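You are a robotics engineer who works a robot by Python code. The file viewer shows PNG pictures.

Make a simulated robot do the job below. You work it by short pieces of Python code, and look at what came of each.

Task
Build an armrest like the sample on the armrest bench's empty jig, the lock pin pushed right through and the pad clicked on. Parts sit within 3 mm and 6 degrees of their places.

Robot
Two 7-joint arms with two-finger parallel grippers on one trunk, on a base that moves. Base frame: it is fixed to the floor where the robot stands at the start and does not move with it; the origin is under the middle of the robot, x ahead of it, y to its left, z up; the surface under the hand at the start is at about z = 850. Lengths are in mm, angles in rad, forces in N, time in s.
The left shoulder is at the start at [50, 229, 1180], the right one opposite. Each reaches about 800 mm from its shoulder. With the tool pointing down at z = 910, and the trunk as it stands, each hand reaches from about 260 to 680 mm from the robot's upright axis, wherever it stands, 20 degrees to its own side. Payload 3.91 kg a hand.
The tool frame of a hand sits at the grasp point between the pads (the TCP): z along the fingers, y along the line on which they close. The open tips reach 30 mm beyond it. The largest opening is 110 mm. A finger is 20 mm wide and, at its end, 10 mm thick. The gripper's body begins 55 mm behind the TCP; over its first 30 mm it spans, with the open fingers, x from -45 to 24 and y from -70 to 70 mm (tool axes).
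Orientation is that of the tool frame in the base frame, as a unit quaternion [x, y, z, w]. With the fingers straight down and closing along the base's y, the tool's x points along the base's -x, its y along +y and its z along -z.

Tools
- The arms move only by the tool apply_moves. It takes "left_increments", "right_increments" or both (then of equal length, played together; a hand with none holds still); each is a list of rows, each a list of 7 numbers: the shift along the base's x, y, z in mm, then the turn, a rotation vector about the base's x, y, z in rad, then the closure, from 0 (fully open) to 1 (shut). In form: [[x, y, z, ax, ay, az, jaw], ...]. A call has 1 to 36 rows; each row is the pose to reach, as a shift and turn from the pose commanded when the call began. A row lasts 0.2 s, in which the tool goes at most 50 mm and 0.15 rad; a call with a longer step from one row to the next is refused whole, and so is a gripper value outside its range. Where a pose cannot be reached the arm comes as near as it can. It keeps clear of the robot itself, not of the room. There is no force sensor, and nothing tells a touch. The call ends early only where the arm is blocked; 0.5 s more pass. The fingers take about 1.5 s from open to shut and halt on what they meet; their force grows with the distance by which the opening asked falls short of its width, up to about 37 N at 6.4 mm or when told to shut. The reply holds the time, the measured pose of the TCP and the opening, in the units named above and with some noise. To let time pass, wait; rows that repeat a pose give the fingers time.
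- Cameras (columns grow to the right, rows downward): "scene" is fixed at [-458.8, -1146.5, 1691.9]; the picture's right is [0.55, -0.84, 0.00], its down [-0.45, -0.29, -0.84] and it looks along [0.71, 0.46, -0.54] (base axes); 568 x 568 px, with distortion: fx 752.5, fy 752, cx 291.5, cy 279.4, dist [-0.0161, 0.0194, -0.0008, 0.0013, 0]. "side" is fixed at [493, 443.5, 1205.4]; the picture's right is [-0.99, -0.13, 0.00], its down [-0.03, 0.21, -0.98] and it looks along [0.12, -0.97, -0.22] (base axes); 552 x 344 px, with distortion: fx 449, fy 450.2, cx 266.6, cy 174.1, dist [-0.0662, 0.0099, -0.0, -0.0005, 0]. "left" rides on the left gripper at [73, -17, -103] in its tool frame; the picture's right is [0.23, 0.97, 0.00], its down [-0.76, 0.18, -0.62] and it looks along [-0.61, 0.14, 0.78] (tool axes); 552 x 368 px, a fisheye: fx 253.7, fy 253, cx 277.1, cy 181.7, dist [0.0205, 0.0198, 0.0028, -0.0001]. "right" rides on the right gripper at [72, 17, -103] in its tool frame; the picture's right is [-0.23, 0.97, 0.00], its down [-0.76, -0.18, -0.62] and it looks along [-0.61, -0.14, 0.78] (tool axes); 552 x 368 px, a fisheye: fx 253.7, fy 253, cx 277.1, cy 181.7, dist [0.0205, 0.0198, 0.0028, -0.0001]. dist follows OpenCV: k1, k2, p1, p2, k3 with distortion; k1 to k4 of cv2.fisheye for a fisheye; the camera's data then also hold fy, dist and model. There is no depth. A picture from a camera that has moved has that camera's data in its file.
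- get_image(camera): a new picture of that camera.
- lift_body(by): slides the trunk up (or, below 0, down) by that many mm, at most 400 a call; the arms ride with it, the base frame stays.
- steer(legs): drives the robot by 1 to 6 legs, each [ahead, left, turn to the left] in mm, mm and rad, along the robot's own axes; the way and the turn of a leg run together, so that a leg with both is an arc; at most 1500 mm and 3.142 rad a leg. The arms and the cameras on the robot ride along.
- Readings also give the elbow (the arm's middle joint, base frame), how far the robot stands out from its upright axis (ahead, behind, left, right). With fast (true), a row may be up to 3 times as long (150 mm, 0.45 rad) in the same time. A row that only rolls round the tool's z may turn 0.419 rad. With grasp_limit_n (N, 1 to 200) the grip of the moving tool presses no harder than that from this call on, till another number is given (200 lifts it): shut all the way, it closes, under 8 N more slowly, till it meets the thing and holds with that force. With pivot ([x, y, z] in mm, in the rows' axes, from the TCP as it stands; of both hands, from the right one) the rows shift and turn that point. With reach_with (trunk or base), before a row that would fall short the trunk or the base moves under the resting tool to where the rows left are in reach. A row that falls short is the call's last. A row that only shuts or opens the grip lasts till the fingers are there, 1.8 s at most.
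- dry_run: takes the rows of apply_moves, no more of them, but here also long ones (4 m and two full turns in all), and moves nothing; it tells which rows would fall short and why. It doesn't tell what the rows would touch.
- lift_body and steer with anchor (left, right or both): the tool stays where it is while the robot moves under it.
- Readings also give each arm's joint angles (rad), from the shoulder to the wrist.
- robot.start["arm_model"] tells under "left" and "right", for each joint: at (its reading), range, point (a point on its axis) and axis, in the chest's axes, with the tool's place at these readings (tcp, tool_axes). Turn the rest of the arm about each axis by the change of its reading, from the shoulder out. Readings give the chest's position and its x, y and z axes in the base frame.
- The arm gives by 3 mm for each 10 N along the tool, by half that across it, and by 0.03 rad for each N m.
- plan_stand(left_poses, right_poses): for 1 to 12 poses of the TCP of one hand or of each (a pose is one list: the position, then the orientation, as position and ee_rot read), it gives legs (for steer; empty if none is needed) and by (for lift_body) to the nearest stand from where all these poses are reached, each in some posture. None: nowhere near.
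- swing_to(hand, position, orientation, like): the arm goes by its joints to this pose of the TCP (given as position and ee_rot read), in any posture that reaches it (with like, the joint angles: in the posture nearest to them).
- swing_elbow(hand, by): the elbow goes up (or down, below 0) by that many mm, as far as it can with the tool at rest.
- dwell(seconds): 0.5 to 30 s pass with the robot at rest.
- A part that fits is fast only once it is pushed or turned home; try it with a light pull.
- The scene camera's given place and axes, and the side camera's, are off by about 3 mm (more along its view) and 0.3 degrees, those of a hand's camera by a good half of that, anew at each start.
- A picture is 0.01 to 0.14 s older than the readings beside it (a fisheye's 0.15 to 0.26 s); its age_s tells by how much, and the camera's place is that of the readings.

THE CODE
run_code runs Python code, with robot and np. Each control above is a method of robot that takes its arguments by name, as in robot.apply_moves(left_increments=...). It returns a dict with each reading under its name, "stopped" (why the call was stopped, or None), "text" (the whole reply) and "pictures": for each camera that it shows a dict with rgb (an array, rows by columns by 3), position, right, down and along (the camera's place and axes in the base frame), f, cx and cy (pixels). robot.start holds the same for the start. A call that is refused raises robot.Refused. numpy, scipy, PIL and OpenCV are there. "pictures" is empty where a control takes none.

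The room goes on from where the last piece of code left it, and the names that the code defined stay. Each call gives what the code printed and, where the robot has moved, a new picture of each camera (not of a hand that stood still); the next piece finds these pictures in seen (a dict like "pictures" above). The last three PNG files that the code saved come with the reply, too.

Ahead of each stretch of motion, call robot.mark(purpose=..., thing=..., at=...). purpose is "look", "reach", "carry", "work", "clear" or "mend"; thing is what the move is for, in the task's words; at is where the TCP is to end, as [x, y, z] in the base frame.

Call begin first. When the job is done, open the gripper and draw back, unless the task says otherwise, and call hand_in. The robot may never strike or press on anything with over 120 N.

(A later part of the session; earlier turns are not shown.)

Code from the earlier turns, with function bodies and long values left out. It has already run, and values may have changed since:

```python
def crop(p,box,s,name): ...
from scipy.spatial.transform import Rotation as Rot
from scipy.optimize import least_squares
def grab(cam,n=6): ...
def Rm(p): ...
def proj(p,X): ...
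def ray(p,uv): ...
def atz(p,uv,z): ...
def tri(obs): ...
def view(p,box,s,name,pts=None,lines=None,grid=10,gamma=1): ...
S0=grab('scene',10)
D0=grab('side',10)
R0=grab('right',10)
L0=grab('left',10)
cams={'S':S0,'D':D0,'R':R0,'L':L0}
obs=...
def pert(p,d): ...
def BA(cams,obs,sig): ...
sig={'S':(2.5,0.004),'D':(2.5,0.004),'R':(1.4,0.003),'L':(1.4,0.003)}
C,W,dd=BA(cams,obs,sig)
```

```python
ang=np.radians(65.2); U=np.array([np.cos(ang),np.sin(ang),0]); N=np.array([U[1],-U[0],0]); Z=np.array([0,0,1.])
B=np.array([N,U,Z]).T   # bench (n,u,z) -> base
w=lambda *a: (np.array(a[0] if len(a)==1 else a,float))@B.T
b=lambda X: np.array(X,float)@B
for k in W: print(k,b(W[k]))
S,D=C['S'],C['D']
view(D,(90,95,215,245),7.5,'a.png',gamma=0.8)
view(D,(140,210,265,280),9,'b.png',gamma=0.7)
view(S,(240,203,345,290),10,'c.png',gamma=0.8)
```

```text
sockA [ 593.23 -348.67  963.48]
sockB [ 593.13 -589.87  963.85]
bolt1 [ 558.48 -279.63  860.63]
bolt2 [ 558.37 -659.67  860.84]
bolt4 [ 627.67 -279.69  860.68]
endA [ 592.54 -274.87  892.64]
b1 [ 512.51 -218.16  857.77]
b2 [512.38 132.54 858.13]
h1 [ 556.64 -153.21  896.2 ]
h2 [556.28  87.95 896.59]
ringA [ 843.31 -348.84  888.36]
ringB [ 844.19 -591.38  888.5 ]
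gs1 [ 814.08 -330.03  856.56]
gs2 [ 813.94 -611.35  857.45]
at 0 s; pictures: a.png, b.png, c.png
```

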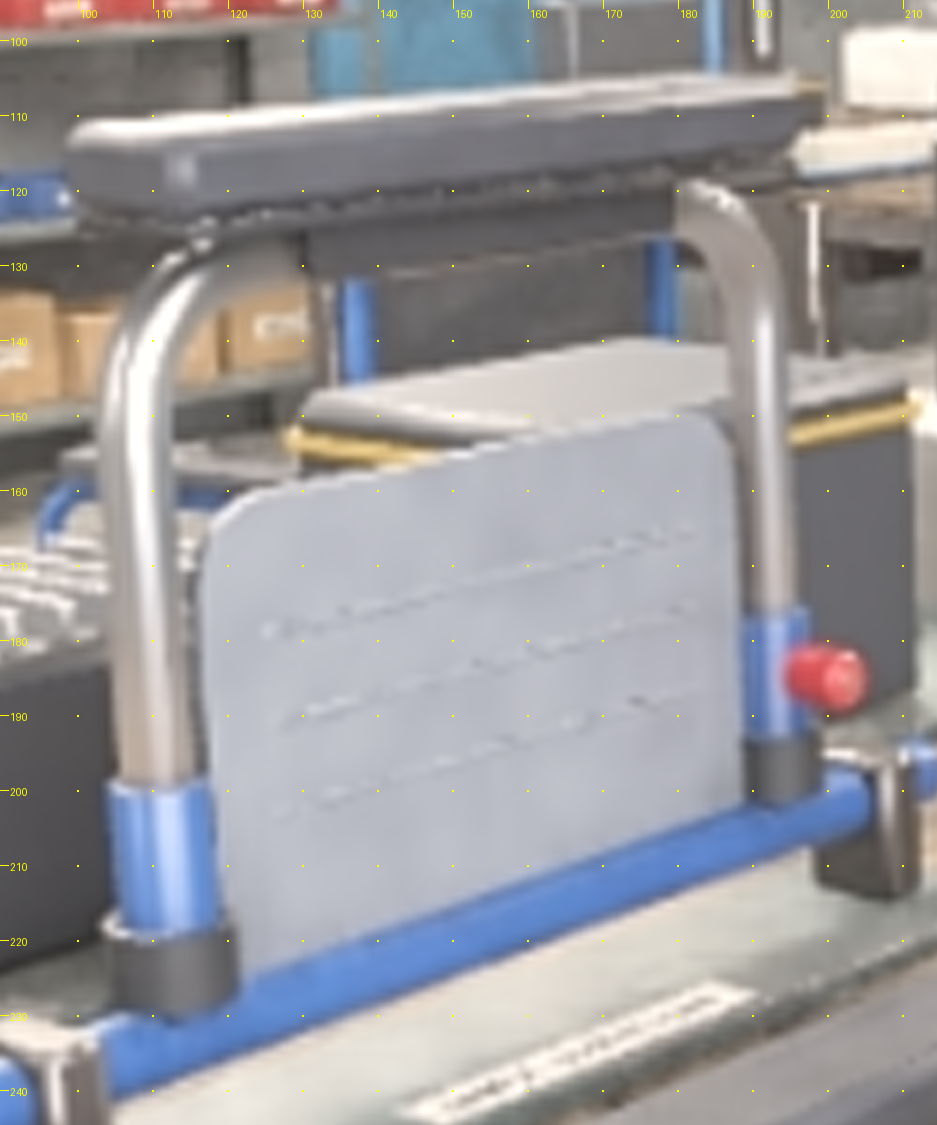

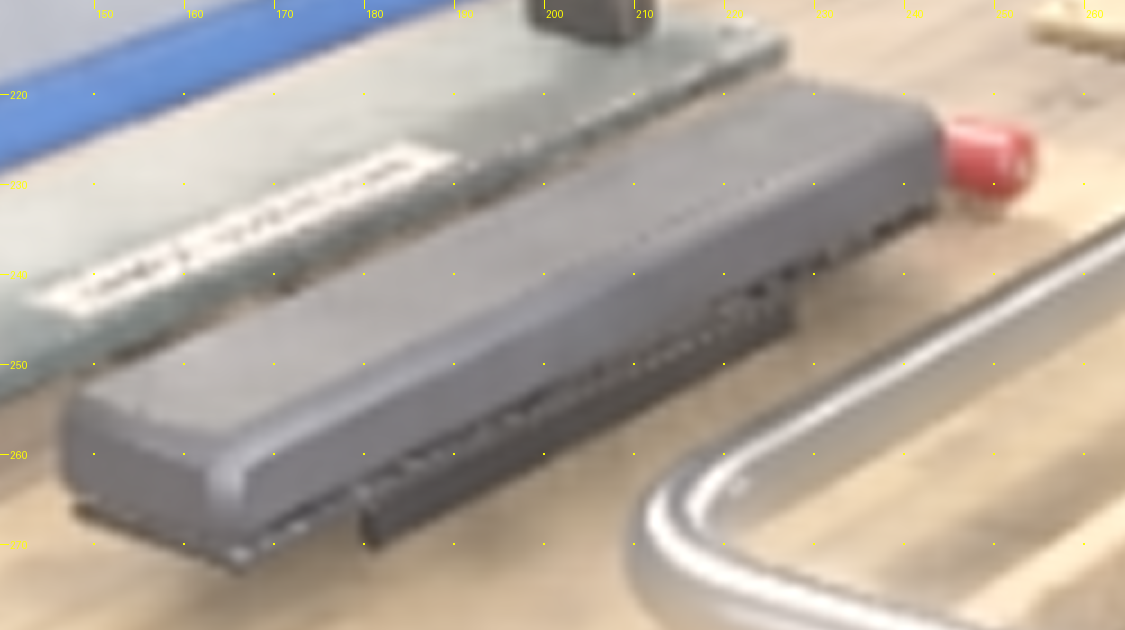

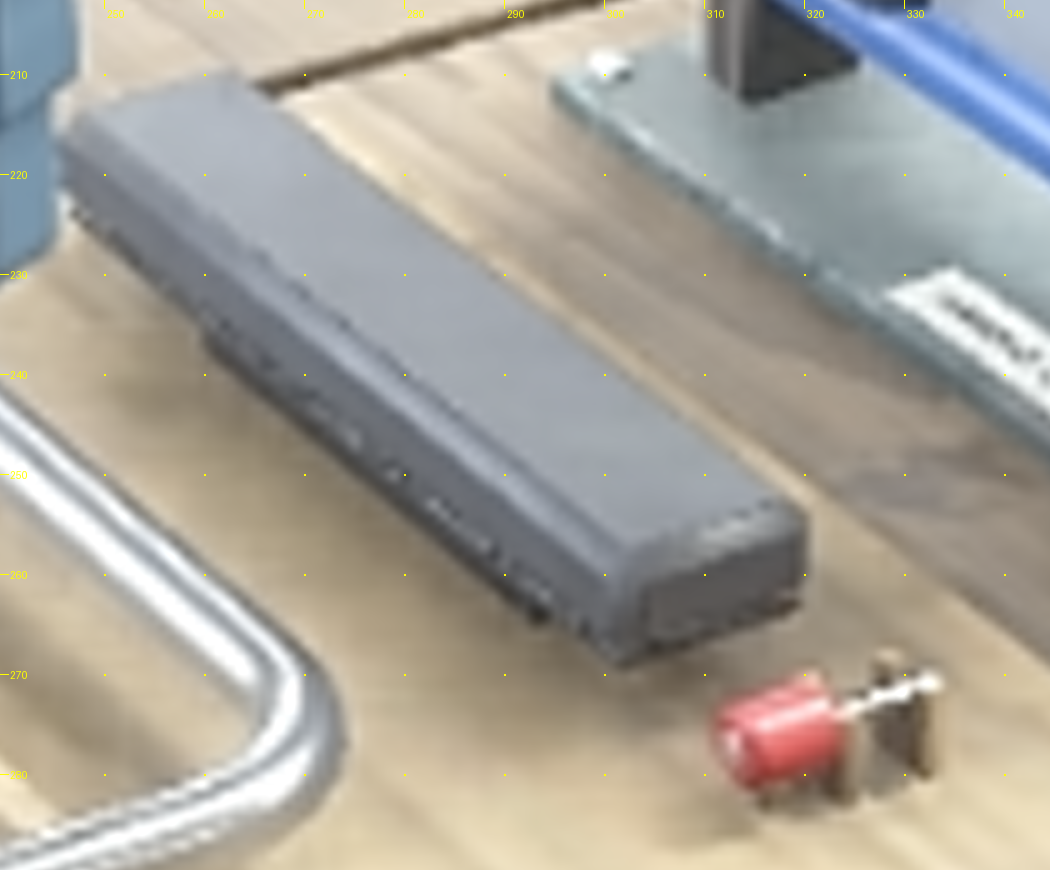

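```python
def onplane(p,uv,axis,val):
    v=b(ray(p,uv)); o=b(p['position']); return o+v*(val-o[axis])/v[axis]
o2={
'sA':{'S':(328.3,177.7),'D':(110.9,199.2)},
'sB':{'S':(397.0,219.7),'D':(193.0,175.9)},
'sknob':{'S':(383.6,231.3),'D':(202.4,185.1)},
'spadA':{'S':(325,118.6),'D':(116.9,126.6)},
'spadB':{'S':(392.3,153.0),'D':(195.2,115.9)},
'padA':{'D':(166.2,273.0),'S':(246.8,224.0)},
'padB':{'D':(244.0,232.9),'S':(301.8,269.4),'L':(62.5,144.3)},
'chA':{'D':(181.0,270.6),'S':(260.2,237.1)},
'chB':{'D':(227.9,245.7),'S':(293.5,264.9)},
'knob':{'D':(252.7,227.9),'S':(312.9,277.0)},
'tip':{'S':(333.6,270.9),'L':(48.5,150)},
}
for k,o in o2.items():
    X,e=tri([(C[c],uv) for c,uv in o.items()]); print(k,b(X),e)
print('padfarA',onplane(D,(147.9,266.3),2,877),'padfarB',onplane(S,(319.7,263.0),2,877))
print('hole',onplane(S,(357.0,407.6),0,593.1-12.5))
print('U tips',onplane(C['R'],(357.8,86.0),2,887),onplane(C['L'],(72.4,27.6),2,887),onplane(C['L'],(186,95.6),2,887))
print('U bar',[onplane(C['R'],uv,2,887) for uv in[(345,181.5),(390,189.5)]],[onplane(S,uv,2,887) for uv in[(241,247),(258,262)]])
print('guard top',[onplane(S,uv,0,843.5) for uv in[(420,271.5),(470,303.5)]],[onplane(D,uv,0,843.5) for uv in[(282,154.2),(306,147.3)]])
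print('table edge',[onplane(S,uv,2,850) for uv in[(227,411),(299,495),(350,555)]])
```

```text
sA [972.58  52.51 961.24] [array([ 0.1, -0.5]), array([0.3, 0.5])]
sB [ 974.01 -192.86  961.75] [array([ 0.1, -0.2]), array([0.1, 0.1])]
sknob [ 942.89 -190.39  943.23] [array([ 0.1, -0.3]), array([0.2, 0.3])]
spadA [ 952.8    42.83 1106.83] [array([-0.1,  0.6]), array([-0.3, -0.6])]
spadB [ 954.95 -185.09 1108.66] [array([-0.1,  0.5]), array([-0.2, -0.4])]
padA [782.26 100.91 873.16] [array([-0.2, -0.3]), array([-0.1,  0.2])]
padB [ 782.59 -129.98  873.79] [array([-0.5,  0. ]), array([ 0. , -0.4]), array([-0.1, -0.8])]
chA [790.81  55.67 857.9 ] [array([-0.2, -0.2]), array([-0.1,  0.2])]
chB [790.58 -85.38 858.07] [array([0. , 0.1]), array([ 0. , -0.1])]
knob [ 784.63 -167.9   873.53] [array([-0.1, -0.1]), array([-0.1,  0.1])]
tip [ 833.6  -170.27  872.04] [array([-0.2,  0.4]), array([-0.2,  0.4])]
padfarA [821.15 105.16 877.  ] padfarB [ 823.75 -134.66  877.  ]
hole [ 580.6  -589.64  944.65]
U tips [ 516.23 -153.92  887.  ] [ 515.94 -155.26  887.  ] [515.24  83.8  887.  ]
U bar [array([ 707.77, -106.57,  887.  ]), array([707.47,   2.48, 887.  ])] [array([710.19,  -3.66, 887.  ]), array([709.86, -76.36, 887.  ])]
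guard top [array([ 843.5 , -413.42,  996.4 ]), array([ 843.5 , -536.56, 1000.11])] [array([ 843.5 , -394.98,  997.28]), array([ 843.5 , -532.15,  996.85])]
table edge [array([ 462.26, -400.76,  850.  ]), array([ 466.33, -611.62,  850.  ]), array([ 468.12, -733.32,  850.  ])]
at 0 s; pictures: none, as the robot has not moved
```

```python
th=np.linspace(0,2*np.pi,60)
circ=lambda c,r: np.c_[c[0]+r*np.cos(th),c[1]+r*np.sin(th),np.full(60,c[2])]
view(S,(0,250,400,568),2.8,'a.png',grid=50,lines=[circ((0,0,0),295),circ((0,0,250),295),np.c_[np.zeros(20),np.zeros(20),np.linspace(0,1000,20)],w(np.c_[np.full(20,465),np.linspace(-750,200,20),np.zeros(20)])])
view(D,(300,180,552,344),4,'b.png',grid=50)
print('leg foot',onplane(S,(162,528),2,0),onplane(S,(133,523),2,0))
print('corner',onplane(S,(352,556),2,850),onplane(S,(108,260),2,850),onplane(S,(567,432),2,850))
def q_of(zv,yv):
    zv=np.array(zv,float);zv/=np.linalg.norm(zv); yv=np.array(yv,float); yv-=zv*(yv@zv); yv/=np.linalg.norm(yv)
    return Rot.from_matrix(np.array([np.cross(yv,zv),yv,zv]).T)
pose=lambda p,R: list(map(float,p))+list(map(float,R.as_quat()))
for sgn in (1,-1):
    r=robot.plan_stand(right_poses=[pose(w(843,-470,990),q_of(-Z,sgn*N)),pose(w(843,-470,1100),q_of(-Z,sgn*N)),pose(w(593,-470,1100),q_of(-Z,sgn*N)),pose(w(593,-470,1025),q_of(-Z,sgn*N))])
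    print(r['text'])
```

```text
leg foot [488.21 120.85   0.  ] [426.99 179.65   0.  ]
corner [ 469.42 -736.    850.  ] [469.55 159.84 850.  ] [ 890.19 -731.06  850.  ]
legs: [[150.0, -225.0, 0.0]]
by: 0.0
legs: [[150.0, -225.0, 0.0]]
by: 0.0
at 0 s; pictures: scene, side, a.png, b.png
```

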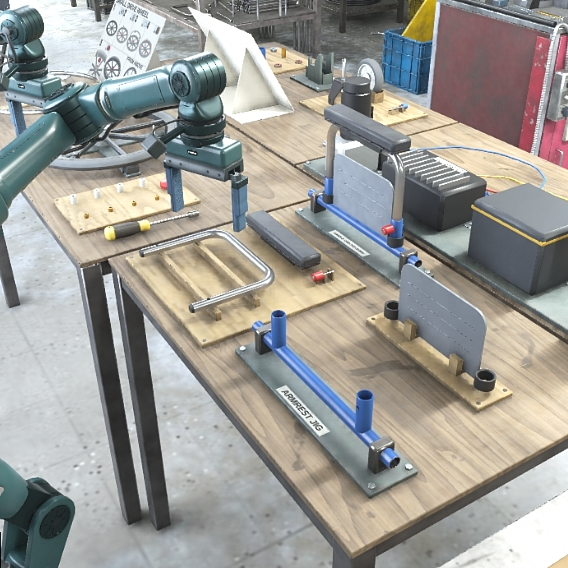

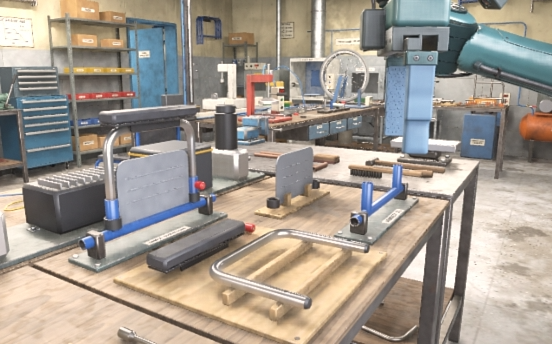

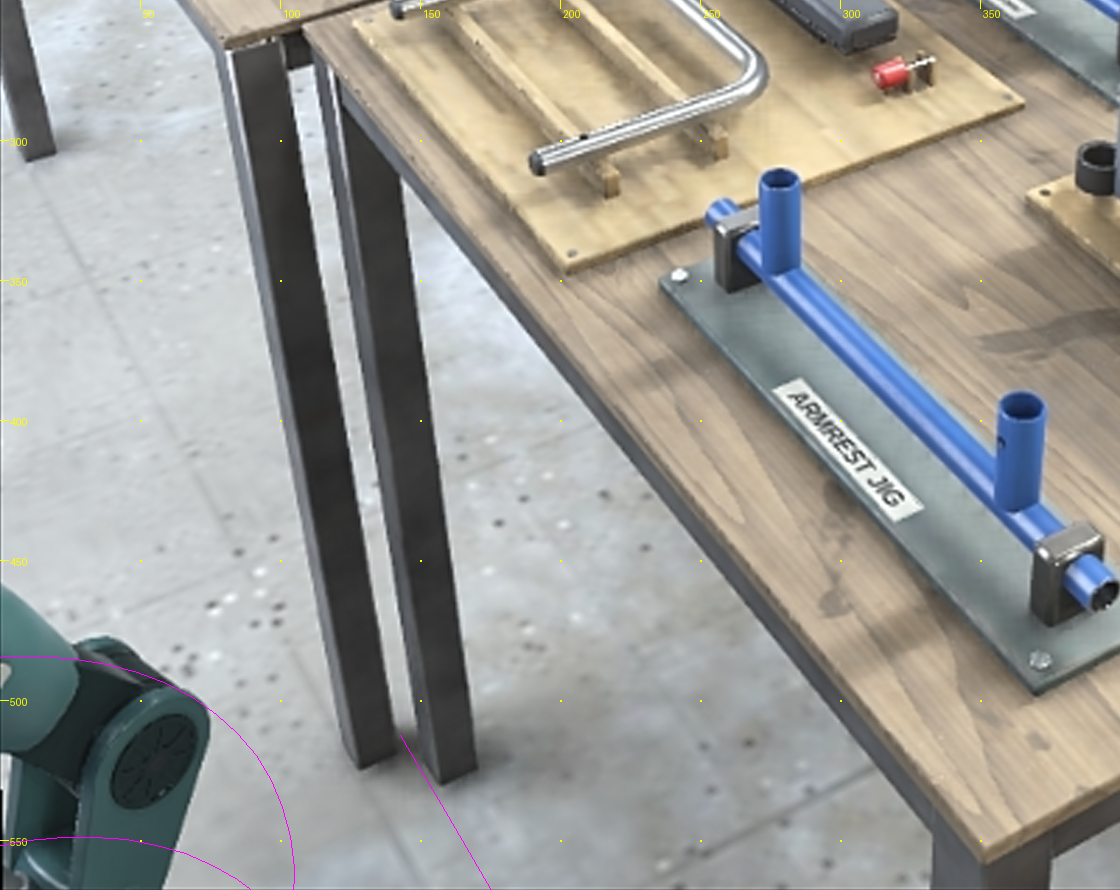

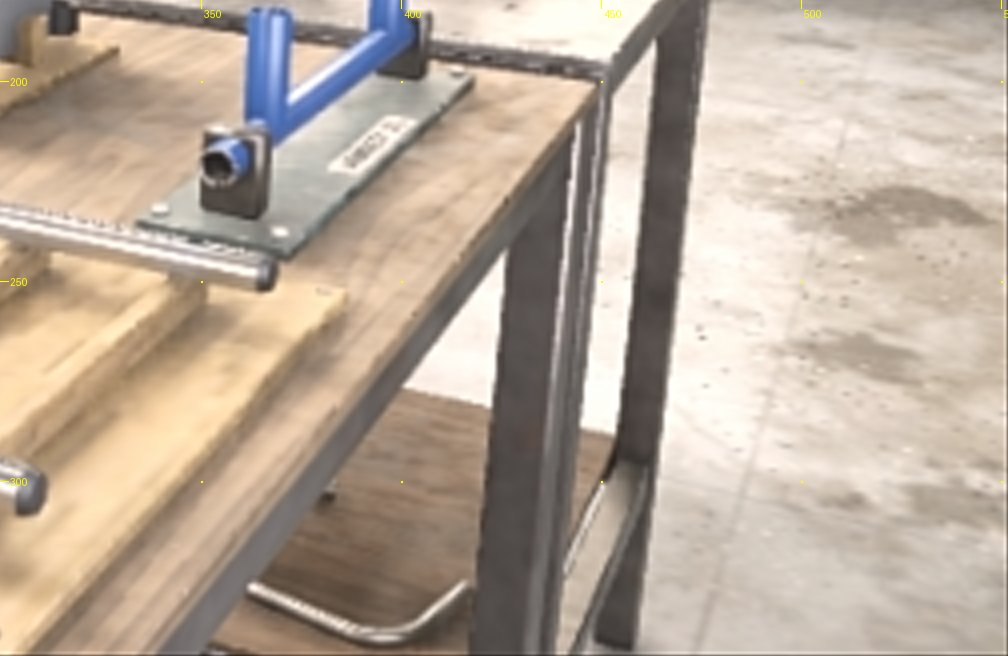

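```python
AM=robot.start['arm_model']
def fk(h,q):
    m=AM[h]; R=np.eye(3); t=np.zeros(3); pts=[]; axs=[]
    for i in range(7):
        p=np.array(m['point'][i]); a=np.array(m['axis'][i]); a=a/np.linalg.norm(a)
        pts.append(R@p+t); axs.append(R@a)
        Ri=Rot.from_rotvec(a*(q[i]-m['at'][i])).as_matrix()
        t=R@(p-Ri@p)+t; R=R@Ri
    return R@np.array(m['tcp'])+t, R@np.array(m['tool_axes']).T, np.array(pts), np.array(axs)
def ik(h,p,R,q0,st,iters=150,wc=0.3):
    # st=(x,y,heading,chest z)
    Rb=Rot.from_rotvec([0,0,st[2]]).as_matrix(); pc=Rb.T@(np.array(p)-[st[0],st[1],st[3]]); Rc=Rb.T@R.as_matrix()
    rg=np.array(AM[h]['range']); mid=rg.mean(1); hw=(rg[:,1]-rg[:,0])/2
    q=np.array(q0,float)
    for it in range(iters):
        x,Rr,pts,axs=fk(h,q); e=np.r_[(pc-x)/300,Rot.from_matrix(Rc@Rr.T).as_rotvec()]
        J=np.r_[np.cross(axs,x-pts).T/300,axs.T]
        Ji=J.T@np.linalg.inv(J@J.T+1e-3*np.eye(6))
        g=-wc*((q-mid)/hw)**5*(1 if it<iters-15 else 0)
        dq=Ji@e+(np.eye(7)-Ji@J)@g
        dq*=min(1,0.25/np.abs(dq).max()); q=np.clip(q+dq,rg[:,0],rg[:,1])
    x,Rr,pts,axs=fk(h,q)
    err=np.linalg.norm(pc-x)+300*Rot.from_matrix(Rc@Rr.T).magnitude()
    return q,err,np.min(np.minimum(q-rg[:,0],rg[:,1]-q)),(pts@Rb.T)+[st[0],st[1],st[3]]
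def tilt(deg,ysgn):  # tool z tilted from -Z toward +N by deg ; closing in N-Z plane
    a=np.radians(deg); return q_of(-Z*np.cos(a)+N*np.sin(a),ysgn*(N*np.cos(a)+Z*np.sin(a)))
def tiltU(deg,ysgn):  # closing along U
    a=np.radians(deg); return q_of(-Z*np.cos(a)+N*np.sin(a),ysgn*U)
def chain(h,seq,st,q0):
    q=q0
    for name,p,R in seq:
        q,err,mg,pts=ik(h,w(p),R,q,st)
        print('  %-10s err %.1f marg %.2f'%(name,err,mg),q,'elbow',np.round(b(pts[3])))
qR=robot.start['right_joint angles']; qL=robot.start['left_joint angles']
for (bn,bu,hd) in [(240,-260,-24.8)]:
    xy=w(bn,bu,0); st=(xy[0],xy[1],np.radians(hd),1181)
    for sg in (1,-1):
        print('right',sg)
        chain('right',[('gpre',(843,-470,1080),tilt(0,sg)),('gpick',(843,-470,990),tilt(0,sg)),('gup',(843,-470,1100),tilt(0,sg)),('gover',(593,-470,1105),tilt(0,sg)),('gplace',(593,-470,1025),tilt(0,sg))],st,qR)
        print('left',sg)
        chain('left',[('upre',(720,-33,980),tilt(-15,sg)),('upick',(712,-33,900),tilt(-15,sg)),('uup',(650,-150,1150),tilt(30,sg)),('uover',(578,-470,1170),tilt(75,sg)),('uplace',(578,-470,1100),tilt(75,sg)),('padpre',(803,-15,1000),tilt(0,sg)),('pad',(803,-15,900),tilt(0,sg)),('padplace',(593,-470,1130),tilt(0,sg))],st,qL)
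    for sg in (1,-1):
        print('right pin',sg)
        chain('right',[('pinpre',(750,-169,950),tiltU(45,sg)),('pin',(780,-169,890),tiltU(45,sg)),('pinin',(520,-590,960),tiltU(45,sg)),('pinin',(555,-590,960),tiltU(45,sg))],st,qR)
```

```text
right 1
  gpre       err 398.6 marg 0.00 [ 1.7  -0.4   1.51  1.    1.54  1.73  3.  ] elbow [ 580. -386. 1221.]
  gpick      err 399.8 marg 0.00 [ 1.59 -0.4   1.61  1.06  1.55  1.55  3.  ] elbow [ 583. -386. 1185.]
  gup        err 398.9 marg 0.00 [ 1.73 -0.4   1.5   0.97  1.54  1.76  3.  ] elbow [ 579. -386. 1230.]
  gover      err 369.2 marg 0.00 [ 1.14 -0.4   0.42  2.12  1.15  2.01  3.  ] elbow [ 560. -376. 1078.]
  gplace     err 380.6 marg 0.00 [ 0.88 -0.4   0.41  2.18  1.41  2.01  3.  ] elbow [ 524. -375. 1011.]
left 1
  upre       err 280.5 marg 0.00 [ 1.42  0.71 -1.4   1.47 -1.51  1.82 -3.  ] elbow [ 536.  156. 1147.]
  upick      err 288.2 marg 0.00 [ 1.35  0.71 -1.55  1.46 -1.54  1.62 -3.  ] elbow [ 532.  157. 1128.]
  uup        err 63.6 marg 0.00 [ 2.16  0.67 -1.7   2.17 -1.58  1.47 -3.  ] elbow [ 504.  146. 1321.]
  uover      err 117.6 marg 0.00 [ 2.34 -0.4  -1.71  1.63 -2.02  1.74 -2.54] elbow [ 492. -170. 1372.]
  uplace     err 155.3 marg 0.00 [ 1.99 -0.4  -1.79  1.65 -2.28  1.91 -2.51] elbow [ 545. -170. 1291.]
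  padpre     err 327.0 marg 0.00 [ 1.6   0.66 -1.58  1.28 -1.55  1.58 -3.  ] elbow [ 547.  143. 1187.]
  pad        err 330.9 marg 0.00 [ 1.48  0.63 -1.71  1.23 -1.58  1.36 -3.  ] elbow [ 550.  136. 1154.]
  padplace   err 89.6 marg 0.00 [ 1.82 -0.4  -1.34  1.03 -1.44  1.79 -3.  ] elbow [ 558. -170. 1254.]
right -1
  gpre       err 31.3 marg 0.00 [ 1.97 -0.4   2.13  0.96  1.06  1.49  1.18] elbow [ 563. -384. 1285.]
  gpick      err 42.0 marg 0.00 [ 1.85 -0.4   2.18  1.01  1.09  1.31  1.15] elbow [ 574. -383. 1249.]
  gup        err 26.2 marg 0.00 [ 1.99 -0.4   2.09  0.93  1.07  1.54  1.19] elbow [ 561. -384. 1290.]
  gover      err 172.4 marg 0.00 [ 2.88 -0.4   2.57  2.2   0.78  1.05  0.89] elbow [ 381. -378. 1457.]
  gplace     err 195.3 marg 0.00 [ 2.67 -0.4   2.57  2.28  1.02  0.84  0.72] elbow [ 436. -378. 1432.]
left -1
  upre       err 0.0 marg 0.39 [ 1.69  0.7  -1.81  1.47 -1.28  1.61 -0.83] elbow [ 538.  154. 1206.]
  upick      err 0.0 marg 0.48 [ 1.48  0.7  -1.75  1.46 -1.43  1.52 -0.83] elbow [ 538.  155. 1155.]
  uup        err 0.0 marg 0.34 [ 2.14  0.67 -1.68  2.17 -1.59  1.49 -0.07] elbow [ 506.  147. 1316.]
  uover      err 115.3 marg 0.00 [ 2.3  -0.4  -1.7   1.63 -2.05  1.77  0.59] elbow [ 498. -170. 1364.]
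  uplace     err 151.5 marg 0.00 [ 1.96 -0.4  -1.78  1.65 -2.32  1.93  0.61] elbow [ 549. -170. 1282.]
  padpre     err 0.0 marg 0.49 [ 1.68  0.65 -1.72  1.28 -1.47  1.51 -0.95] elbow [ 547.  142. 1205.]
  pad        err 0.0 marg 0.62 [ 1.44  0.63 -1.65  1.23 -1.62  1.39 -0.97] elbow [ 549.  136. 1146.]
  padplace   err 14.1 marg 0.00 [ 2.05 -0.4  -1.64  1.03 -1.06  1.58 -0.14] elbow [ 536. -170. 1309.]
right pin 1
  pinpre     err 337.9 marg 0.00 [ 0.28 -0.4  -0.4   1.6   2.33  1.43  3.  ] elbow [ 387. -361.  915.]
  pin        err 364.4 marg 0.00 [ 0.3  -0.4  -0.25  1.43  2.32  1.22  3.  ] elbow [ 392. -363.  916.]
  pinin      err 161.8 marg 0.00 [2.18 0.05 2.47 2.51 2.47 1.44 0.19] elbow [ 552. -517. 1345.]
  pinin      err 101.7 marg 0.00 [ 2.15 -0.11  2.5   2.51  2.53  1.39  0.39] elbow [ 558. -466. 1336.]
right pin -1
  pinpre     err 0.4 marg 0.00 [ 0.47 -0.4  -0.69  1.54  2.64  1.54  0.64] elbow [ 431. -356.  938.]
  pin        err 0.0 marg 0.02 [ 0.47 -0.39 -0.64  1.34  2.63  1.33  0.7 ] elbow [ 432. -361.  936.]
  pinin      err 152.4 marg 0.00 [ 1.92 -0.23  2.37  2.51  2.53  1.68 -2.65] elbow [ 581. -432. 1273.]
  pinin      err 98.1 marg 0.00 [ 1.98 -0.3   2.39  2.51  2.56  1.53 -2.54] elbow [ 571. -409. 1287.]
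at 0 s; pictures: none, as the robot has not moved
```

```python
for h in('left','right'):
    x,R,pts,axs=fk(h,np.zeros(7)); print(h,x,'\n',R,'\n',pts,'\n',axs)
import scipy; print(scipy.__version__)
```

```text
left [  49.94  229.01 -799.97] 
 [[-1. -0. -0.]
 [-0.  1.  0.]
 [ 0.  0. -1.]] 
 [[  50.    164.6     0.  ]
 [  50.    229.      0.  ]
 [  50.05  228.96  -92.98]
 [  69.98  228.97 -309.98]
 [  49.96  228.89 -406.05]
 [  49.96  228.93 -609.97]
 [  49.91  228.98 -664.97]] 
 [[ 0. -1.  0.]
 [ 1.  0.  0.]
 [-0.  0.  1.]
 [-0. -1. -0.]
 [ 0. -0.  1.]
 [-0. -1. -0.]
 [ 0. -0.  1.]]
right [  50.01 -229.07 -799.93] 
 [[-1. -0. -0.]
 [-0.  1.  0.]
 [ 0.  0. -1.]] 
 [[  50.   -164.6     0.  ]
 [  50.   -229.      0.  ]
 [  50.01 -229.    -93.04]
 [  70.08 -229.02 -309.98]
 [  50.06 -229.04 -405.96]
 [  50.   -229.01 -609.93]
 [  50.01 -229.01 -664.93]] 
 [[ 0. -1.  0.]
 [-1.  0. -0.]
 [ 0. -0. -1.]
 [-0. -1.  0.]
 [ 0. -0. -1.]
 [-0. -1.  0.]
 [-0.  0. -1.]]
1.16.1
at 0 s; pictures: none, as the robot has not moved
```

```python
RG=np.array(AM['left']['range'])
Ry=lambda a: Rot.from_rotvec([0,a,0]).as_matrix()
PS=np.radians(np.arange(-180,180,4.))
def sols(h,p,R,st):
    """all solutions over swivel; returns q (2,n,7), margin, elbow(base), wrist(base)"""
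    Rb=Rot.from_rotvec([0,0,st[2]]).as_matrix(); o=np.array([st[0],st[1],st[3]])
    pc=Rb.T@(np.array(p)-o); Rc=Rb.T@R.as_matrix()@np.diag([-1,1,-1])
    M=np.diag([1,1 if h=='left' else -1,1]); pc=M@pc; Rc=M@Rc@M
    sh=np.array([50,229,0.]); wr=pc+Rc@[0,0,190.]; d=wr-sh; L=np.linalg.norm(d)
    a=np.hypot(310,20); c=np.hypot(300,20)
    cs=(L*L-a*a-c*c)/(2*a*c)
    if abs(cs)>1: return None
    q4=np.arccos(cs)+np.arctan2(20,310)+np.arctan2(20,300)
    v=np.array([20,0,-310.])+Ry(-q4)@[-20,0,-300.]; v/=np.linalg.norm(v); dh=d/L
    y0=np.cross(dh,[0,0,1.]); y0/=np.linalg.norm(y0); y0=-y0
    F0=np.array([v,[0,1,0],np.cross(v,[0,1,0])]).T; F1=np.array([dh,y0,np.cross(dh,y0)]).T
    R3=Rot.from_rotvec(PS[:,None]*dh).as_matrix()@(F1@F0.T)
    e=Rot.from_matrix(R3).as_euler('YXZ'); 
    Rw=np.swapaxes(R3@Ry(-q4),1,2)@Rc
    g=Rot.from_matrix(Rw).as_euler('ZYZ'); wrap=lambda x:(x+np.pi)%(2*np.pi)-np.pi
    qa=np.c_[-e[:,0],e[:,1],e[:,2],np.full(len(PS),q4),wrap(g[:,0]+np.pi),g[:,1],wrap(g[:,2]+np.pi)]
    qb=np.c_[-e[:,0],e[:,1],e[:,2],np.full(len(PS),q4),g[:,0],-g[:,1],g[:,2]]
    q=np.array([qa,qb]); mg=np.min(np.minimum(q-RG[:,0],RG[:,1]-q),axis=2)
    el=(sh+R3@[20,0,-310.])@M@Rb.T+o
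    return q,mg,el,Rb@M@wr+o,Rb@M@sh+o
import warnings; warnings.filterwarnings('ignore')
st0=(0.2,0,0,1180.8)
q,mg,el,wr,sh=sols('right',robot.start['right_position'],Rot.from_quat(robot.start['right_ee_rot']),st0)
i=np.argmin(np.abs(q[0]-qR).sum(1)); print(q[0][i],qR,np.degrees(PS[i]),el[i])
q,mg,el,wr,sh=sols('left',robot.start['left_position'],Rot.from_quat(robot.start['left_ee_rot']),st0)
i=np.argmin(np.abs(q[0]-qL).sum(1)); print(q[0][i],qL,np.degrees(PS[i]),el[i])
def ranges(h,p,R,st,m=0.08):
    s=sols(h,w(p),R,st)
    if s is None: return 'far'
    out=[]
    for k in(0,1):
        ok=s[1][k]>m; seg=[];i=0
        while i<len(ok):
            if ok[i]:
                j=i
                while j+1<len(ok) and ok[j+1]: j+=1
                seg.append((int(round(np.degrees(PS[i]))),int(round(np.degrees(PS[j]))))); i=j
            i+=1
        out.append(seg)
    return out,'q4 %.2f'%s[0][0,0,3]
def mkst(bn,bu,hd,z=1181): xy=w(bn,bu,0); return (xy[0],xy[1],np.radians(hd),z)
tasks=[('gpick',(843,-470,990),tilt(0,-1)),('gup',(843,-470,1100),tilt(0,-1)),('gover',(593,-470,1105),tilt(0,-1)),('gplace',(593,-470,1025),tilt(0,-1)),
('upick',(712,-33,900),tilt(-15,-1)),('uover',(578,-470,1170),tilt(75,-1)),('uplace',(578,-470,1100),tilt(75,-1)),('pad',(803,-15,900),tilt(0,-1)),('padplace',(593,-470,1130),tilt(0,-1)),
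('pin',(780,-169,890),tiltU(45,1)),('pinin',(540,-590,960),tiltU(45,1))]
for s in [(230,-141,0),(230,-200,-10),(240,-260,-25),(200,-200,-25,1280),(200,-300,-50)]:
    print(s)
    for n_,p,R in tasks: print('  %-9s'%n_,'R',ranges('right',p,R,mkst(*s)),'   L',ranges('left',p,R,mkst(*s)))
```

```text
[ 1.79 -0.17  1.19  1.76  1.26  1.92  1.45] [1.785, -0.168, 1.19, 1.761, 1.265, 1.927, 1.452] -84.0 [ 349.96 -194.78 1254.78]
[ 2.07  0.21 -1.64  1.5  -1.08  1.64 -1.84] [2.049, 0.211, -1.606, 1.51, -1.107, 1.662, -1.827] 108.0 [ 320.74  272.79 1327.05]
(230, -141, 0)
  gpick     R ([[(-164, -60), (60, 104)], [(-164, -60), (60, 104)]], 'q4 1.40')    L far
  gup       R ([[(-172, -76), (76, 96)], [(-160, -76), (76, 96)]], 'q4 1.33')    L far
  gover     R ([[(-160, -80)], [(-160, -140), (-88, -80)]], 'q4 2.30')    L far
  gplace    R ([[(-172, -72)], [(-168, -156), (-92, -72)]], 'q4 2.37')    L far
  upick     R ([[(52, 140)], [(52, 140)]], 'q4 1.37')    L ([[], []], 'q4 0.48')
  uover     R ([[], []], 'q4 2.78')    L ([[], []], 'q4 0.53')
  uplace    R ([[], []], 'q4 2.79')    L ([[], []], 'q4 0.54')
  pad       R ([[(24, 140)], [(24, 140)]], 'q4 1.10')    L far
  padplace  R ([[(-160, -80)], [(-160, -136), (-84, -80)]], 'q4 2.26')    L far
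  pin       R ([[(-12, 0), (88, 124)], [(-20, 124)]], 'q4 2.04')    L ([[], []], 'q4 1.00')
  pinin     R ([[(-152, -108), (12, 64)], [(-136, -108), (12, 64)]], 'q4 2.33')    L far
(230, -200, -10)
  gpick     R ([[(-148, -56), (56, 120)], [(-148, -56), (56, 120)]], 'q4 1.30')    L far
  gup       R ([[(-152, -72), (72, 120)], [(-152, -72), (72, 120)]], 'q4 1.23')    L far
  gover     R ([[], []], 'q4 2.30')    L far
  gplace    R ([[(-152, -148), (72, 84)], [(-152, -148), (72, 84)]], 'q4 2.37')    L far
  upick     R ([[(28, 144)], [(28, 144)]], 'q4 0.82')    L ([[(56, 140)], [(56, 140)]], 'q4 1.00')
  uover     R ([[], []], 'q4 2.97')    L ([[], []], 'q4 1.14')
  uplace    R ([[], []], 'q4 2.98')    L ([[], []], 'q4 1.14')
  pad       R far    L ([[(24, 140)], [(0, 140)]], 'q4 0.63')
  padplace  R ([[], []], 'q4 2.26')    L far
  pin       R ([[(-12, 8), (80, 136)], [(-12, 136)]], 'q4 1.75')    L ([[(72, 144)], [(8, 144)]], 'q4 1.37')
  pinin     R ([[], []], 'q4 2.56')    L far
(240, -260, -25)
  gpick     R ([[(48, 136)], [(48, 136)]], 'q4 1.00')    L far
  gup       R ([[(68, 140)], [(68, 140)]], 'q4 0.92')    L far
  gover     R ([[(80, 124)], [(80, 124)]], 'q4 2.15')    L ([[], []], 'q4 1.07')
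  gplace    R ([[(72, 124)], [(72, 124)]], 'q4 2.22')    L ([[], []], 'q4 1.15')
  upick     R far    L ([[(64, 132)], [(64, 132)]], 'q4 1.46')
  uover     R ([[], []], 'q4 2.90')    L ([[], []], 'q4 1.61')
  uplace    R ([[], []], 'q4 2.91')    L ([[], []], 'q4 1.61')
  pad       R far    L ([[(-36, -36), (36, 136)], [(-36, -36), (36, 136)]], 'q4 1.24')
  padplace  R ([[(80, 128)], [(80, 128)]], 'q4 2.11')    L ([[], []], 'q4 1.03')
  pin       R ([[(12, 12), (76, 140)], [(12, 140)]], 'q4 1.33')    L ([[(80, 136)], [(-16, 136)]], 'q4 1.80')
  pinin     R ([[], []], 'q4 2.69')    L ([[], []], 'q4 0.80')
(200, -200, -25, 1280)
  gpick     R ([[(-140, -24), (24, 140)], [(-140, 140)]], 'q4 0.45')    L far
  gup       R ([[(-140, -20), (20, 140)], [(-140, 140)]], 'q4 0.59')    L far
  gover     R ([[(68, 116)], [(68, 116)]], 'q4 2.07')    L ([[], []], 'q4 0.42')
  gplace    R ([[(60, 120)], [(60, 120)]], 'q4 2.04')    L ([[], []], 'q4 0.33')
  upick     R far    L ([[(28, 136)], [(28, 136)]], 'q4 1.03')
  uover     R ([[], []], 'q4 2.73')    L ([[], []], 'q4 1.22')
  uplace    R ([[], []], 'q4 2.61')    L ([[], []], 'q4 1.14')
  pad       R far    L ([[(-140, -136), (-44, -24), (24, 140)], [(-140, -136), (-44, 140)]], 'q4 0.71')
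  padplace  R ([[(72, 116)], [(72, 116)]], 'q4 2.06')    L ([[], []], 'q4 0.39')
  pin       R ([[(-4, 12), (88, 132)], [(-4, 132)]], 'q4 1.12')    L ([[(-12, 0), (92, 132)], [(-12, 132)]], 'q4 1.30')
  pinin     R ([[(-128, -108), (-12, 32), (64, 92)], [(-128, -100), (-12, 96)]], 'q4 2.28')    L far
(200, -300, -50)
  gpick     R far    L far
  gup       R far    L far
  gover     R ([[(76, 164)], [(76, 160)]], 'q4 1.55')    L ([[(76, 160)], [(76, 92), (156, 160)]], 'q4 1.62')
  gplace    R ([[(68, 160)], [(68, 160)]], 'q4 1.62')    L ([[(68, 156)], [(68, 104)]], 'q4 1.68')
  upick     R far    L ([[(-152, -64), (68, 108)], [(-152, -64), (68, 108)]], 'q4 1.68')
  uover     R ([[(112, 172)], [(4, 172)]], 'q4 2.41')    L ([[(136, 168)], [(136, 168)]], 'q4 2.01')
  uplace    R ([[], [(-8, 168)]], 'q4 2.41')    L ([[(12, 16), (136, 152)], [(12, 16), (136, 152)]], 'q4 2.01')
  pad       R far    L ([[(-152, -44), (44, 112)], [(-152, -44), (44, 112)]], 'q4 1.47')
  padplace  R ([[(80, 164)], [(80, 160)]], 'q4 1.52')    L ([[(80, 160)], [(80, 88), (152, 160)]], 'q4 1.59')
  pin       R far    L ([[(96, 116)], [(-24, 116)]], 'q4 2.07')
  pinin     R ([[(28, 124)], [(-16, 124)]], 'q4 2.33')    L ([[(84, 100)], [(84, 100)]], 'q4 1.42')
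at 0 s; pictures: none, as the robot has not moved
```

```python
def lean(R,deg):  # turn about the tool's own y so that z goes toward +x_tool
    return R*Rot.from_rotvec([0,np.radians(deg),0])
def best(h,p,R,st,lo=70,hi=150):
    s=sols(h,w(p),R,st)
    if s is None: return -1,None
    sel=(PS>=np.radians(lo))&(PS<=np.radians(hi)); m=s[1][0][sel]; i=np.argmax(m)
    return min(m[i],(s[0][0,0,3]-0.45)),np.degrees(PS[sel][i])
res=[]
for bn in (170,200,230):
  for bu in (-240,-280,-320,-360):
    for hd in (-40,-45,-50,-55,-60,-65):
      for zc in (1181,):
        st=mkst(bn,bu,hd,zc); grp={}
        def g(name,opts):
            grp[name]=max(((min(best('left',p,R,st)[0] for p,R in seq),k) for k,seq in opts.items()))
        g('guard',{l:[(p,lean(tilt(0,-1),l)) for p in[(843,-470,1000),(843,-470,1100),(593,-470,1110),(593,-470,1035)]] for l in(0,)})
        g('U',{(t,l):[((712,-33,900),lean(tilt(t,-1),l)),((578,-470,1175),lean(tilt(90+t,-1),l)),((578,-470,1100),lean(tilt(90+t,-1),l))] for t in(-15,) for l in (0,15,30)})
        g('pin',{t:[((780,-169,890),tiltU(t,-1)),((505,-590,960),tiltU(t,-1)),((555,-590,960),tiltU(t,-1))] for t in(45,)})
        g('pad',{l:[(p,lean(tilt(0,-1),l)) for p in[(803,-15,900),(593,-470,1180),(593,-470,1130)]] for l in(0,)})
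        res.append((min(v[0] for v in grp.values()),(bn,bu,hd,zc),{k:(round(v[0],2),v[1]) for k,v in grp.items()}))
res.sort(key=lambda r:-r[0])
for r in res[:16]: print(round(r[0],2),r[1],r[2])
```

```text
0.11 (170, -360, -55, 1181) {'guard': (np.float64(0.11), 0), 'U': (np.float64(0.24), (-15, 0)), 'pin': (np.float64(0.11), 45), 'pad': (np.float64(0.5), 0)}
0.09 (170, -360, -60, 1181) {'guard': (np.float64(0.35), 0), 'U': (np.float64(0.17), (-15, 0)), 'pin': (np.float64(0.09), 45), 'pad': (np.float64(0.47), 0)}
0.09 (170, -360, -65, 1181) {'guard': (np.float64(0.44), 0), 'U': (np.float64(0.11), (-15, 0)), 'pin': (np.float64(0.09), 45), 'pad': (np.float64(0.42), 0)}
0.07 (170, -320, -60, 1181) {'guard': (np.float64(0.11), 0), 'U': (np.float64(0.24), (-15, 0)), 'pin': (np.float64(0.07), 45), 'pad': (np.float64(0.49), 0)}
0.07 (200, -360, -50, 1181) {'guard': (np.float64(0.19), 0), 'U': (np.float64(0.23), (-15, 0)), 'pin': (np.float64(0.07), 45), 'pad': (np.float64(0.54), 0)}
0.07 (200, -240, -65, 1181) {'guard': (np.float64(0.07), 0), 'U': (np.float64(0.29), (-15, 15)), 'pin': (np.float64(0.07), 45), 'pad': (np.float64(0.49), 0)}
0.06 (170, -280, -65, 1181) {'guard': (np.float64(0.07), 0), 'U': (np.float64(0.23), (-15, 0)), 'pin': (np.float64(0.06), 45), 'pad': (np.float64(0.48), 0)}
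0.05 (200, -280, -60, 1181) {'guard': (np.float64(0.14), 0), 'U': (np.float64(0.27), (-15, 15)), 'pin': (np.float64(0.05), 45), 'pad': (np.float64(0.52), 0)}
0.05 (200, -320, -55, 1181) {'guard': (np.float64(0.18), 0), 'U': (np.float64(0.22), (-15, 0)), 'pin': (np.float64(0.05), 45), 'pad': (np.float64(0.53), 0)}
0.05 (200, -360, -55, 1181) {'guard': (np.float64(0.41), 0), 'U': (np.float64(0.21), (-15, 0)), 'pin': (np.float64(0.05), 45), 'pad': (np.float64(0.53), 0)}
0.05 (170, -320, -65, 1181) {'guard': (np.float64(0.34), 0), 'U': (np.float64(0.22), (-15, 0)), 'pin': (np.float64(0.05), 45), 'pad': (np.float64(0.46), 0)}
0.04 (200, -360, -65, 1181) {'guard': (np.float64(0.38), 0), 'U': (np.float64(0.1), (-15, 0)), 'pin': (np.float64(0.04), 45), 'pad': (np.float64(0.36), 0)}
0.04 (230, -360, -45, 1181) {'guard': (np.float64(0.26), 0), 'U': (np.float64(0.15), (-15, 0)), 'pin': (np.float64(0.04), 45), 'pad': (np.float64(0.57), 0)}
0.04 (200, -360, -60, 1181) {'guard': (np.float64(0.45), 0), 'U': (np.float64(0.16), (-15, 0)), 'pin': (np.float64(0.04), 45), 'pad': (np.float64(0.46), 0)}
0.03 (230, -320, -50, 1181) {'guard': (np.float64(0.23), 0), 'U': (np.float64(0.22), (-15, 15)), 'pin': (np.float64(0.03), 45), 'pad': (np.float64(0.57), 0)}
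0.02 (230, -240, -65, 1181) {'guard': (np.float64(0.35), 0), 'U': (np.float64(0.23), (-15, 15)), 'pin': (np.float64(0.02), 45), 'pad': (np.float64(0.41), 0)}
at 0 s; pictures: none, as the robot has not moved
```

```python
def rollN(R,deg): return Rot.from_rotvec(-N*np.radians(deg))*R   # wrist goes toward +U
print(b(rollN(tiltU(45,-1),30).as_matrix()[:,2]))
for s in [(190,-360,-56,1181),(190,-360,-56,1240),(190,-360,-56,1130),(180,-370,-58,1181)]:
    st=mkst(*s); print(s)
    seq=[('gpick',(843,-470,1000),tilt(0,-1)),('gup',(843,-470,1100),tilt(0,-1)),('gover',(593,-470,1110),tilt(0,-1)),('gplace',(593,-470,1035),tilt(0,-1)),
    ('upick',(712,-33,900),tilt(-15,-1)),('uover',(578,-470,1175),tilt(75,-1)),('uplace',(578,-470,1100),tilt(75,-1)),
    ('pin',(780,-169,890),tiltU(45,-1)),('pinin',(505,-590,960),tiltU(45,-1)),('pinin',(555,-590,960),tiltU(45,-1)),('pinin20',(505,-585,960),rollN(tiltU(45,-1),20)),('pinin40',(505,-580,957),rollN(tiltU(45,-1),40)),
    ('pad',(803,-15,900),tilt(0,-1)),('padover',(593,-470,1180),tilt(0,-1)),('padplace',(593,-470,1130),tilt(0,-1))]
    for n_,p,R in seq:
        so=sols('left',w(p),R,st)
        if so is None: print(n_,'far'); continue
        sel=np.where(PS>0.5)[0]; i=sel[np.argmax(so[1][0][sel])]
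        print('  %-9s'%n_,'m %.2f sw %d'%(so[1][0][i],np.degrees(PS[i])),so[0][0][i],np.round(b(so[2][i])),ranges('left',p,R,st,0.03)[0][0])
```

```text
[ 0.71 -0.35 -0.61]
(190, -360, -56, 1181)
  gpick     m 0.57 sw 112 [ 1.77  0.44 -2.    0.91 -1.22  1.42 -0.62] [ 654. -239. 1229.] [(-140, -120), (-60, -32), (32, 140)]
  gup       m 0.44 sw 116 [ 1.95  0.38 -2.07  0.81 -1.08  1.57 -0.68] [ 640. -249. 1280.] [(-140, -96), (-84, -56), (56, 140)]
  gover     m 0.59 sw 116 [ 2.23  0.57 -1.98  1.9  -1.05  1.4   0.14] [ 617. -173. 1341.] [(76, 152)]
  gplace    m 0.55 sw 104 [ 1.9   0.63 -1.81  1.96 -1.34  1.43  0.26] [ 651. -177. 1262.] [(68, 148)]
  upick     m 0.32 sw 88 [-0.69  1.34  0.57  1.62 -1.64  1.68 -1.1 ] [ 487.   84. 1124.] [(-180, -56), (68, 96)]
  uover     m 0.22 sw 148 [ 2.53  0.06 -2.08  2.3  -1.78  1.78  0.96] [ 511. -285. 1430.] [(8, 12), (136, 176)]
  uplace    m 0.21 sw 148 [ 2.36 -0.09 -2.2   2.3  -1.86  1.79  1.19] [ 520. -344. 1392.] [(-8, 16), (136, 172)]
  pin       m 0.06 sw 88 [-0.48  1.27  0.08  2.12 -2.8   1.07  1.33] [ 484.   76. 1091.] [(-132, -104), (64, 108)]
  pinin     m 0.23 sw 112 [ 1.72 -0.17 -1.96  1.8  -1.98  1.78  2.53] [ 572. -405. 1219.] [(96, 140)]
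  pinin     m 0.32 sw 116 [ 1.77 -0.08 -2.02  1.78 -2.    1.67  2.44] [ 589. -383. 1232.] [(0, 0), (92, 152)]
  pinin20   m 0.21 sw 104 [ 1.62 -0.03 -1.92  2.   -2.31  1.8   2.78] [ 601. -375. 1189.] [(-8, 12), (88, 124)]
  pinin40   m 0.17 sw 136 [ 1.99 -0.23 -2.26  2.14 -2.35  1.48 -2.82] [ 545. -408. 1289.] [(-24, 40), (88, 96), (124, 148)]
  pad       m 0.69 sw 100 [-0.46  1.53  0.21  1.4  -1.56  1.32 -1.21] [ 524.   68. 1165.] [(-172, -36), (36, 100)]
  padover   m 0.51 sw 119 [ 2.4   0.53 -1.99  1.78 -0.88  1.5   0.04] [ 590. -169. 1379.] [(84, 152)]
  padplace  m 0.57 sw 116 [ 2.27  0.57 -1.96  1.87 -1.01  1.44  0.12] [ 612. -171. 1349.] [(76, 152)]
(190, -360, -56, 1240)
  gpick     m 0.65 sw 108 [ 1.63  0.44 -1.92  0.89 -1.32  1.36 -0.61] [ 658. -241. 1249.] [(-140, -116), (-64, -20), (20, 140)]
  gup       m 0.52 sw 112 [ 1.84  0.43 -2.    0.89 -1.19  1.49 -0.63] [ 650. -240. 1308.] [(-140, -116), (-64, -44), (44, 140)]
  gover     m 0.56 sw 108 [ 2.    0.61 -1.88  1.95 -1.26  1.4   0.23] [ 643. -177. 1345.] [(72, 148)]
  gplace    m 0.54 sw 96 [ 1.65  0.64 -1.71  1.97 -1.55  1.46  0.3 ] [ 661. -179. 1258.] [(64, 144)]
  upick     m 0.56 sw 100 [-0.58  1.41  0.23  1.54 -1.58  1.44 -1.13] [ 503.   77. 1192.] [(-160, -44), (56, 108)]
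  uover     m 0.21 sw 148 [ 2.4  -0.06 -2.18  2.31 -1.84  1.78  1.15] [ 518. -331. 1461.] [(-4, 12), (136, 176)]
  uplace    m 0.19 sw 148 [ 2.21 -0.21 -2.32  2.26 -1.92  1.79  1.35] [ 525. -386. 1407.] [(-20, 20), (136, 160)]
  pin       m -0.09 sw 76 [-0.36  1.01 -0.03  1.99 -2.95  1.02  1.18] [ 453.   56. 1079.] []
  pinin     m 0.22 sw 108 [ 1.56 -0.18 -2.04  1.73 -2.12  1.76  2.55] [ 571. -410. 1228.] [(-4, 4), (88, 132)]
  pinin     m 0.31 sw 112 [ 1.61 -0.1  -2.08  1.71 -2.14  1.66  2.47] [ 590. -389. 1241.] [(-8, 16), (80, 144)]
  pinin20   m 0.22 sw 100 [ 1.46 -0.04 -2.01  1.92 -2.47  1.78  2.78] [ 597. -376. 1198.] [(-20, 32), (76, 116)]
  pinin40   m 0.20 sw 32 [ 0.45  0.17 -1.3   2.04  2.66  1.68  2.06] [ 487. -233.  964.] [(-32, 44), (120, 140)]
  pad       m 0.86 sw 108 [ 0.66  1.5  -1.09  1.32 -1.52  1.14 -1.23] [ 538.   57. 1214.] [(-156, -20), (20, 116)]
  padover   m 0.59 sw 116 [ 2.25  0.57 -1.97  1.88 -1.03  1.42  0.13] [ 614. -172. 1405.] [(76, 152)]
  padplace  m 0.58 sw 112 [ 2.1   0.59 -1.94  1.94 -1.18  1.38  0.2 ] [ 633. -176. 1370.] [(72, 148)]
(190, -360, -56, 1130)
  gpick     m 0.50 sw 112 [ 1.85  0.43 -2.    0.88 -1.18  1.5  -0.64] [ 649. -240. 1202.] [(-140, -116), (-64, -48), (48, 140)]
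  gup       m 0.36 sw 124 [ 2.04  0.3  -2.2   0.69 -0.93  1.64 -0.77] [ 625. -266. 1256.] [(-144, -68), (68, 140)]
  gover     m 0.55 sw 119 [ 2.37  0.54 -2.01  1.82 -0.91  1.46  0.06] [ 595. -170. 1322.] [(80, 152)]
  gplace    m 0.59 sw 112 [ 2.13  0.59 -1.92  1.92 -1.14  1.41  0.19] [ 630. -174. 1266.] [(72, 148)]
  upick     m 0.20 sw 84 [-0.81  1.35  0.82  1.66 -1.6   1.81 -1.08] [ 485.   86. 1084.] [(-180, -64), (72, 88), (164, 176)]
  uover     m 0.26 sw 152 [ 2.68  0.13 -2.05  2.25 -1.7   1.72  0.79] [ 487. -247. 1404.] [(136, 168)]
  uplace    m 0.21 sw 148 [ 2.48  0.01 -2.11  2.31 -1.8   1.78  1.04] [ 514. -303. 1369.] [(-180, -180), (4, 12), (136, 176)]
  pin       m 0.22 sw 92 [-0.77  1.38  0.46  2.2  -2.65  1.11  1.35] [ 492.   83. 1083.] [(-152, -112), (40, 96)]
  pinin     m 0.24 sw 119 [ 1.92 -0.17 -1.93  1.84 -1.81  1.72  2.51] [ 561. -398. 1226.] [(104, 152)]
  pinin     m 0.34 sw 119 [ 1.91 -0.06 -1.97  1.81 -1.88  1.67  2.4 ] [ 583. -374. 1225.] [(96, 160)]
  pinin20   m 0.21 sw 108 [ 1.76 -0.02 -1.85  2.04 -2.16  1.8   2.76] [ 599. -370. 1184.] [(0, 0), (96, 140)]
  pinin40   m 0.17 sw 144 [ 2.21 -0.22 -2.2   2.2  -2.2   1.37 -2.83] [ 519. -389. 1300.] [(-12, 32), (84, 100), (132, 156)]
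  pad       m 0.47 sw 88 [-0.53  1.47  0.5   1.43 -1.65  1.53 -1.21] [ 516.   72. 1103.] [(-180, -48), (48, 92), (176, 176)]
  padover   m 0.43 sw 124 [ 2.51  0.48 -2.03  1.66 -0.77  1.58 -0.04] [ 567. -171. 1353.] [(88, 156)]
  padplace  m 0.51 sw 119 [ 2.4   0.53 -1.99  1.78 -0.88  1.5   0.04] [ 590. -169. 1328.] [(84, 152)]
(180, -370, -58, 1181)
  gpick     m 0.56 sw 108 [ 1.75  0.53 -1.94  0.94 -1.28  1.44 -0.62] [ 653. -239. 1223.] [(-144, -96), (-84, -36), (36, 140)]
  gup       m 0.44 sw 116 [ 1.97  0.46 -2.1   0.85 -1.08  1.56 -0.7 ] [ 637. -251. 1283.] [(-144, -60), (60, 140)]
  gover     m 0.56 sw 112 [ 2.21  0.67 -1.95  1.93 -1.09  1.45  0.15] [ 619. -172. 1328.] [(76, 144)]
  gplace    m 0.51 sw 100 [ 1.86  0.72 -1.76  2.   -1.38  1.49  0.25] [ 649. -175. 1246.] [(68, 140)]
  upick     m 0.32 sw 88 [-0.81  1.31  0.71  1.57 -1.64  1.69 -1.16] [ 481.   69. 1124.] [(-180, -56), (68, 92), (168, 176)]
  uover     m 0.16 sw 144 [ 2.5   0.15 -2.09  2.35 -1.82  1.84  0.95] [ 525. -286. 1423.] [(4, 8), (136, 176)]
  uplace    m 0.16 sw 144 [ 2.32  0.01 -2.22  2.36 -1.9   1.85  1.2 ] [ 536. -346. 1384.] [(-12, 16), (136, 176)]
  pin       m 0.09 sw 84 [-0.62  1.17  0.28  2.1  -2.78  1.05  1.21] [ 461.   63. 1075.] [(-144, -88), (52, 104)]
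  pinin     m 0.28 sw 116 [ 1.78 -0.11 -2.01  1.87 -1.94  1.73  2.58] [ 570. -415. 1236.] [(100, 148)]
  pinin     m 0.38 sw 119 [ 1.82 -0.02 -2.07  1.84 -1.97  1.62  2.48] [ 586. -392. 1249.] [(-4, 0), (92, 156)]
  pinin20   m 0.20 sw 104 [ 1.62  0.04 -1.94  2.06 -2.32  1.81  2.8 ] [ 604. -380. 1190.] [(-12, 12), (88, 120)]
  pinin40   m 0.21 sw 136 [ 1.98 -0.17 -2.3   2.2  -2.38  1.5  -2.79] [ 547. -417. 1291.] [(-24, 40), (92, 96), (124, 152)]
  pad       m 0.60 sw 92 [-0.52  1.43  0.38  1.34 -1.66  1.41 -1.27] [ 514.   53. 1140.] [(-176, -32), (32, 100)]
  padover   m 0.51 sw 119 [ 2.45  0.6  -2.06  1.81 -0.88  1.5   0.02] [ 583. -170. 1380.] [(84, 148)]
  padplace  m 0.55 sw 116 [ 2.31  0.64 -2.02  1.9  -1.01  1.43  0.1 ] [ 605. -171. 1350.] [(76, 144)]
at 0 s; pictures: none, as the robot has not moved
```

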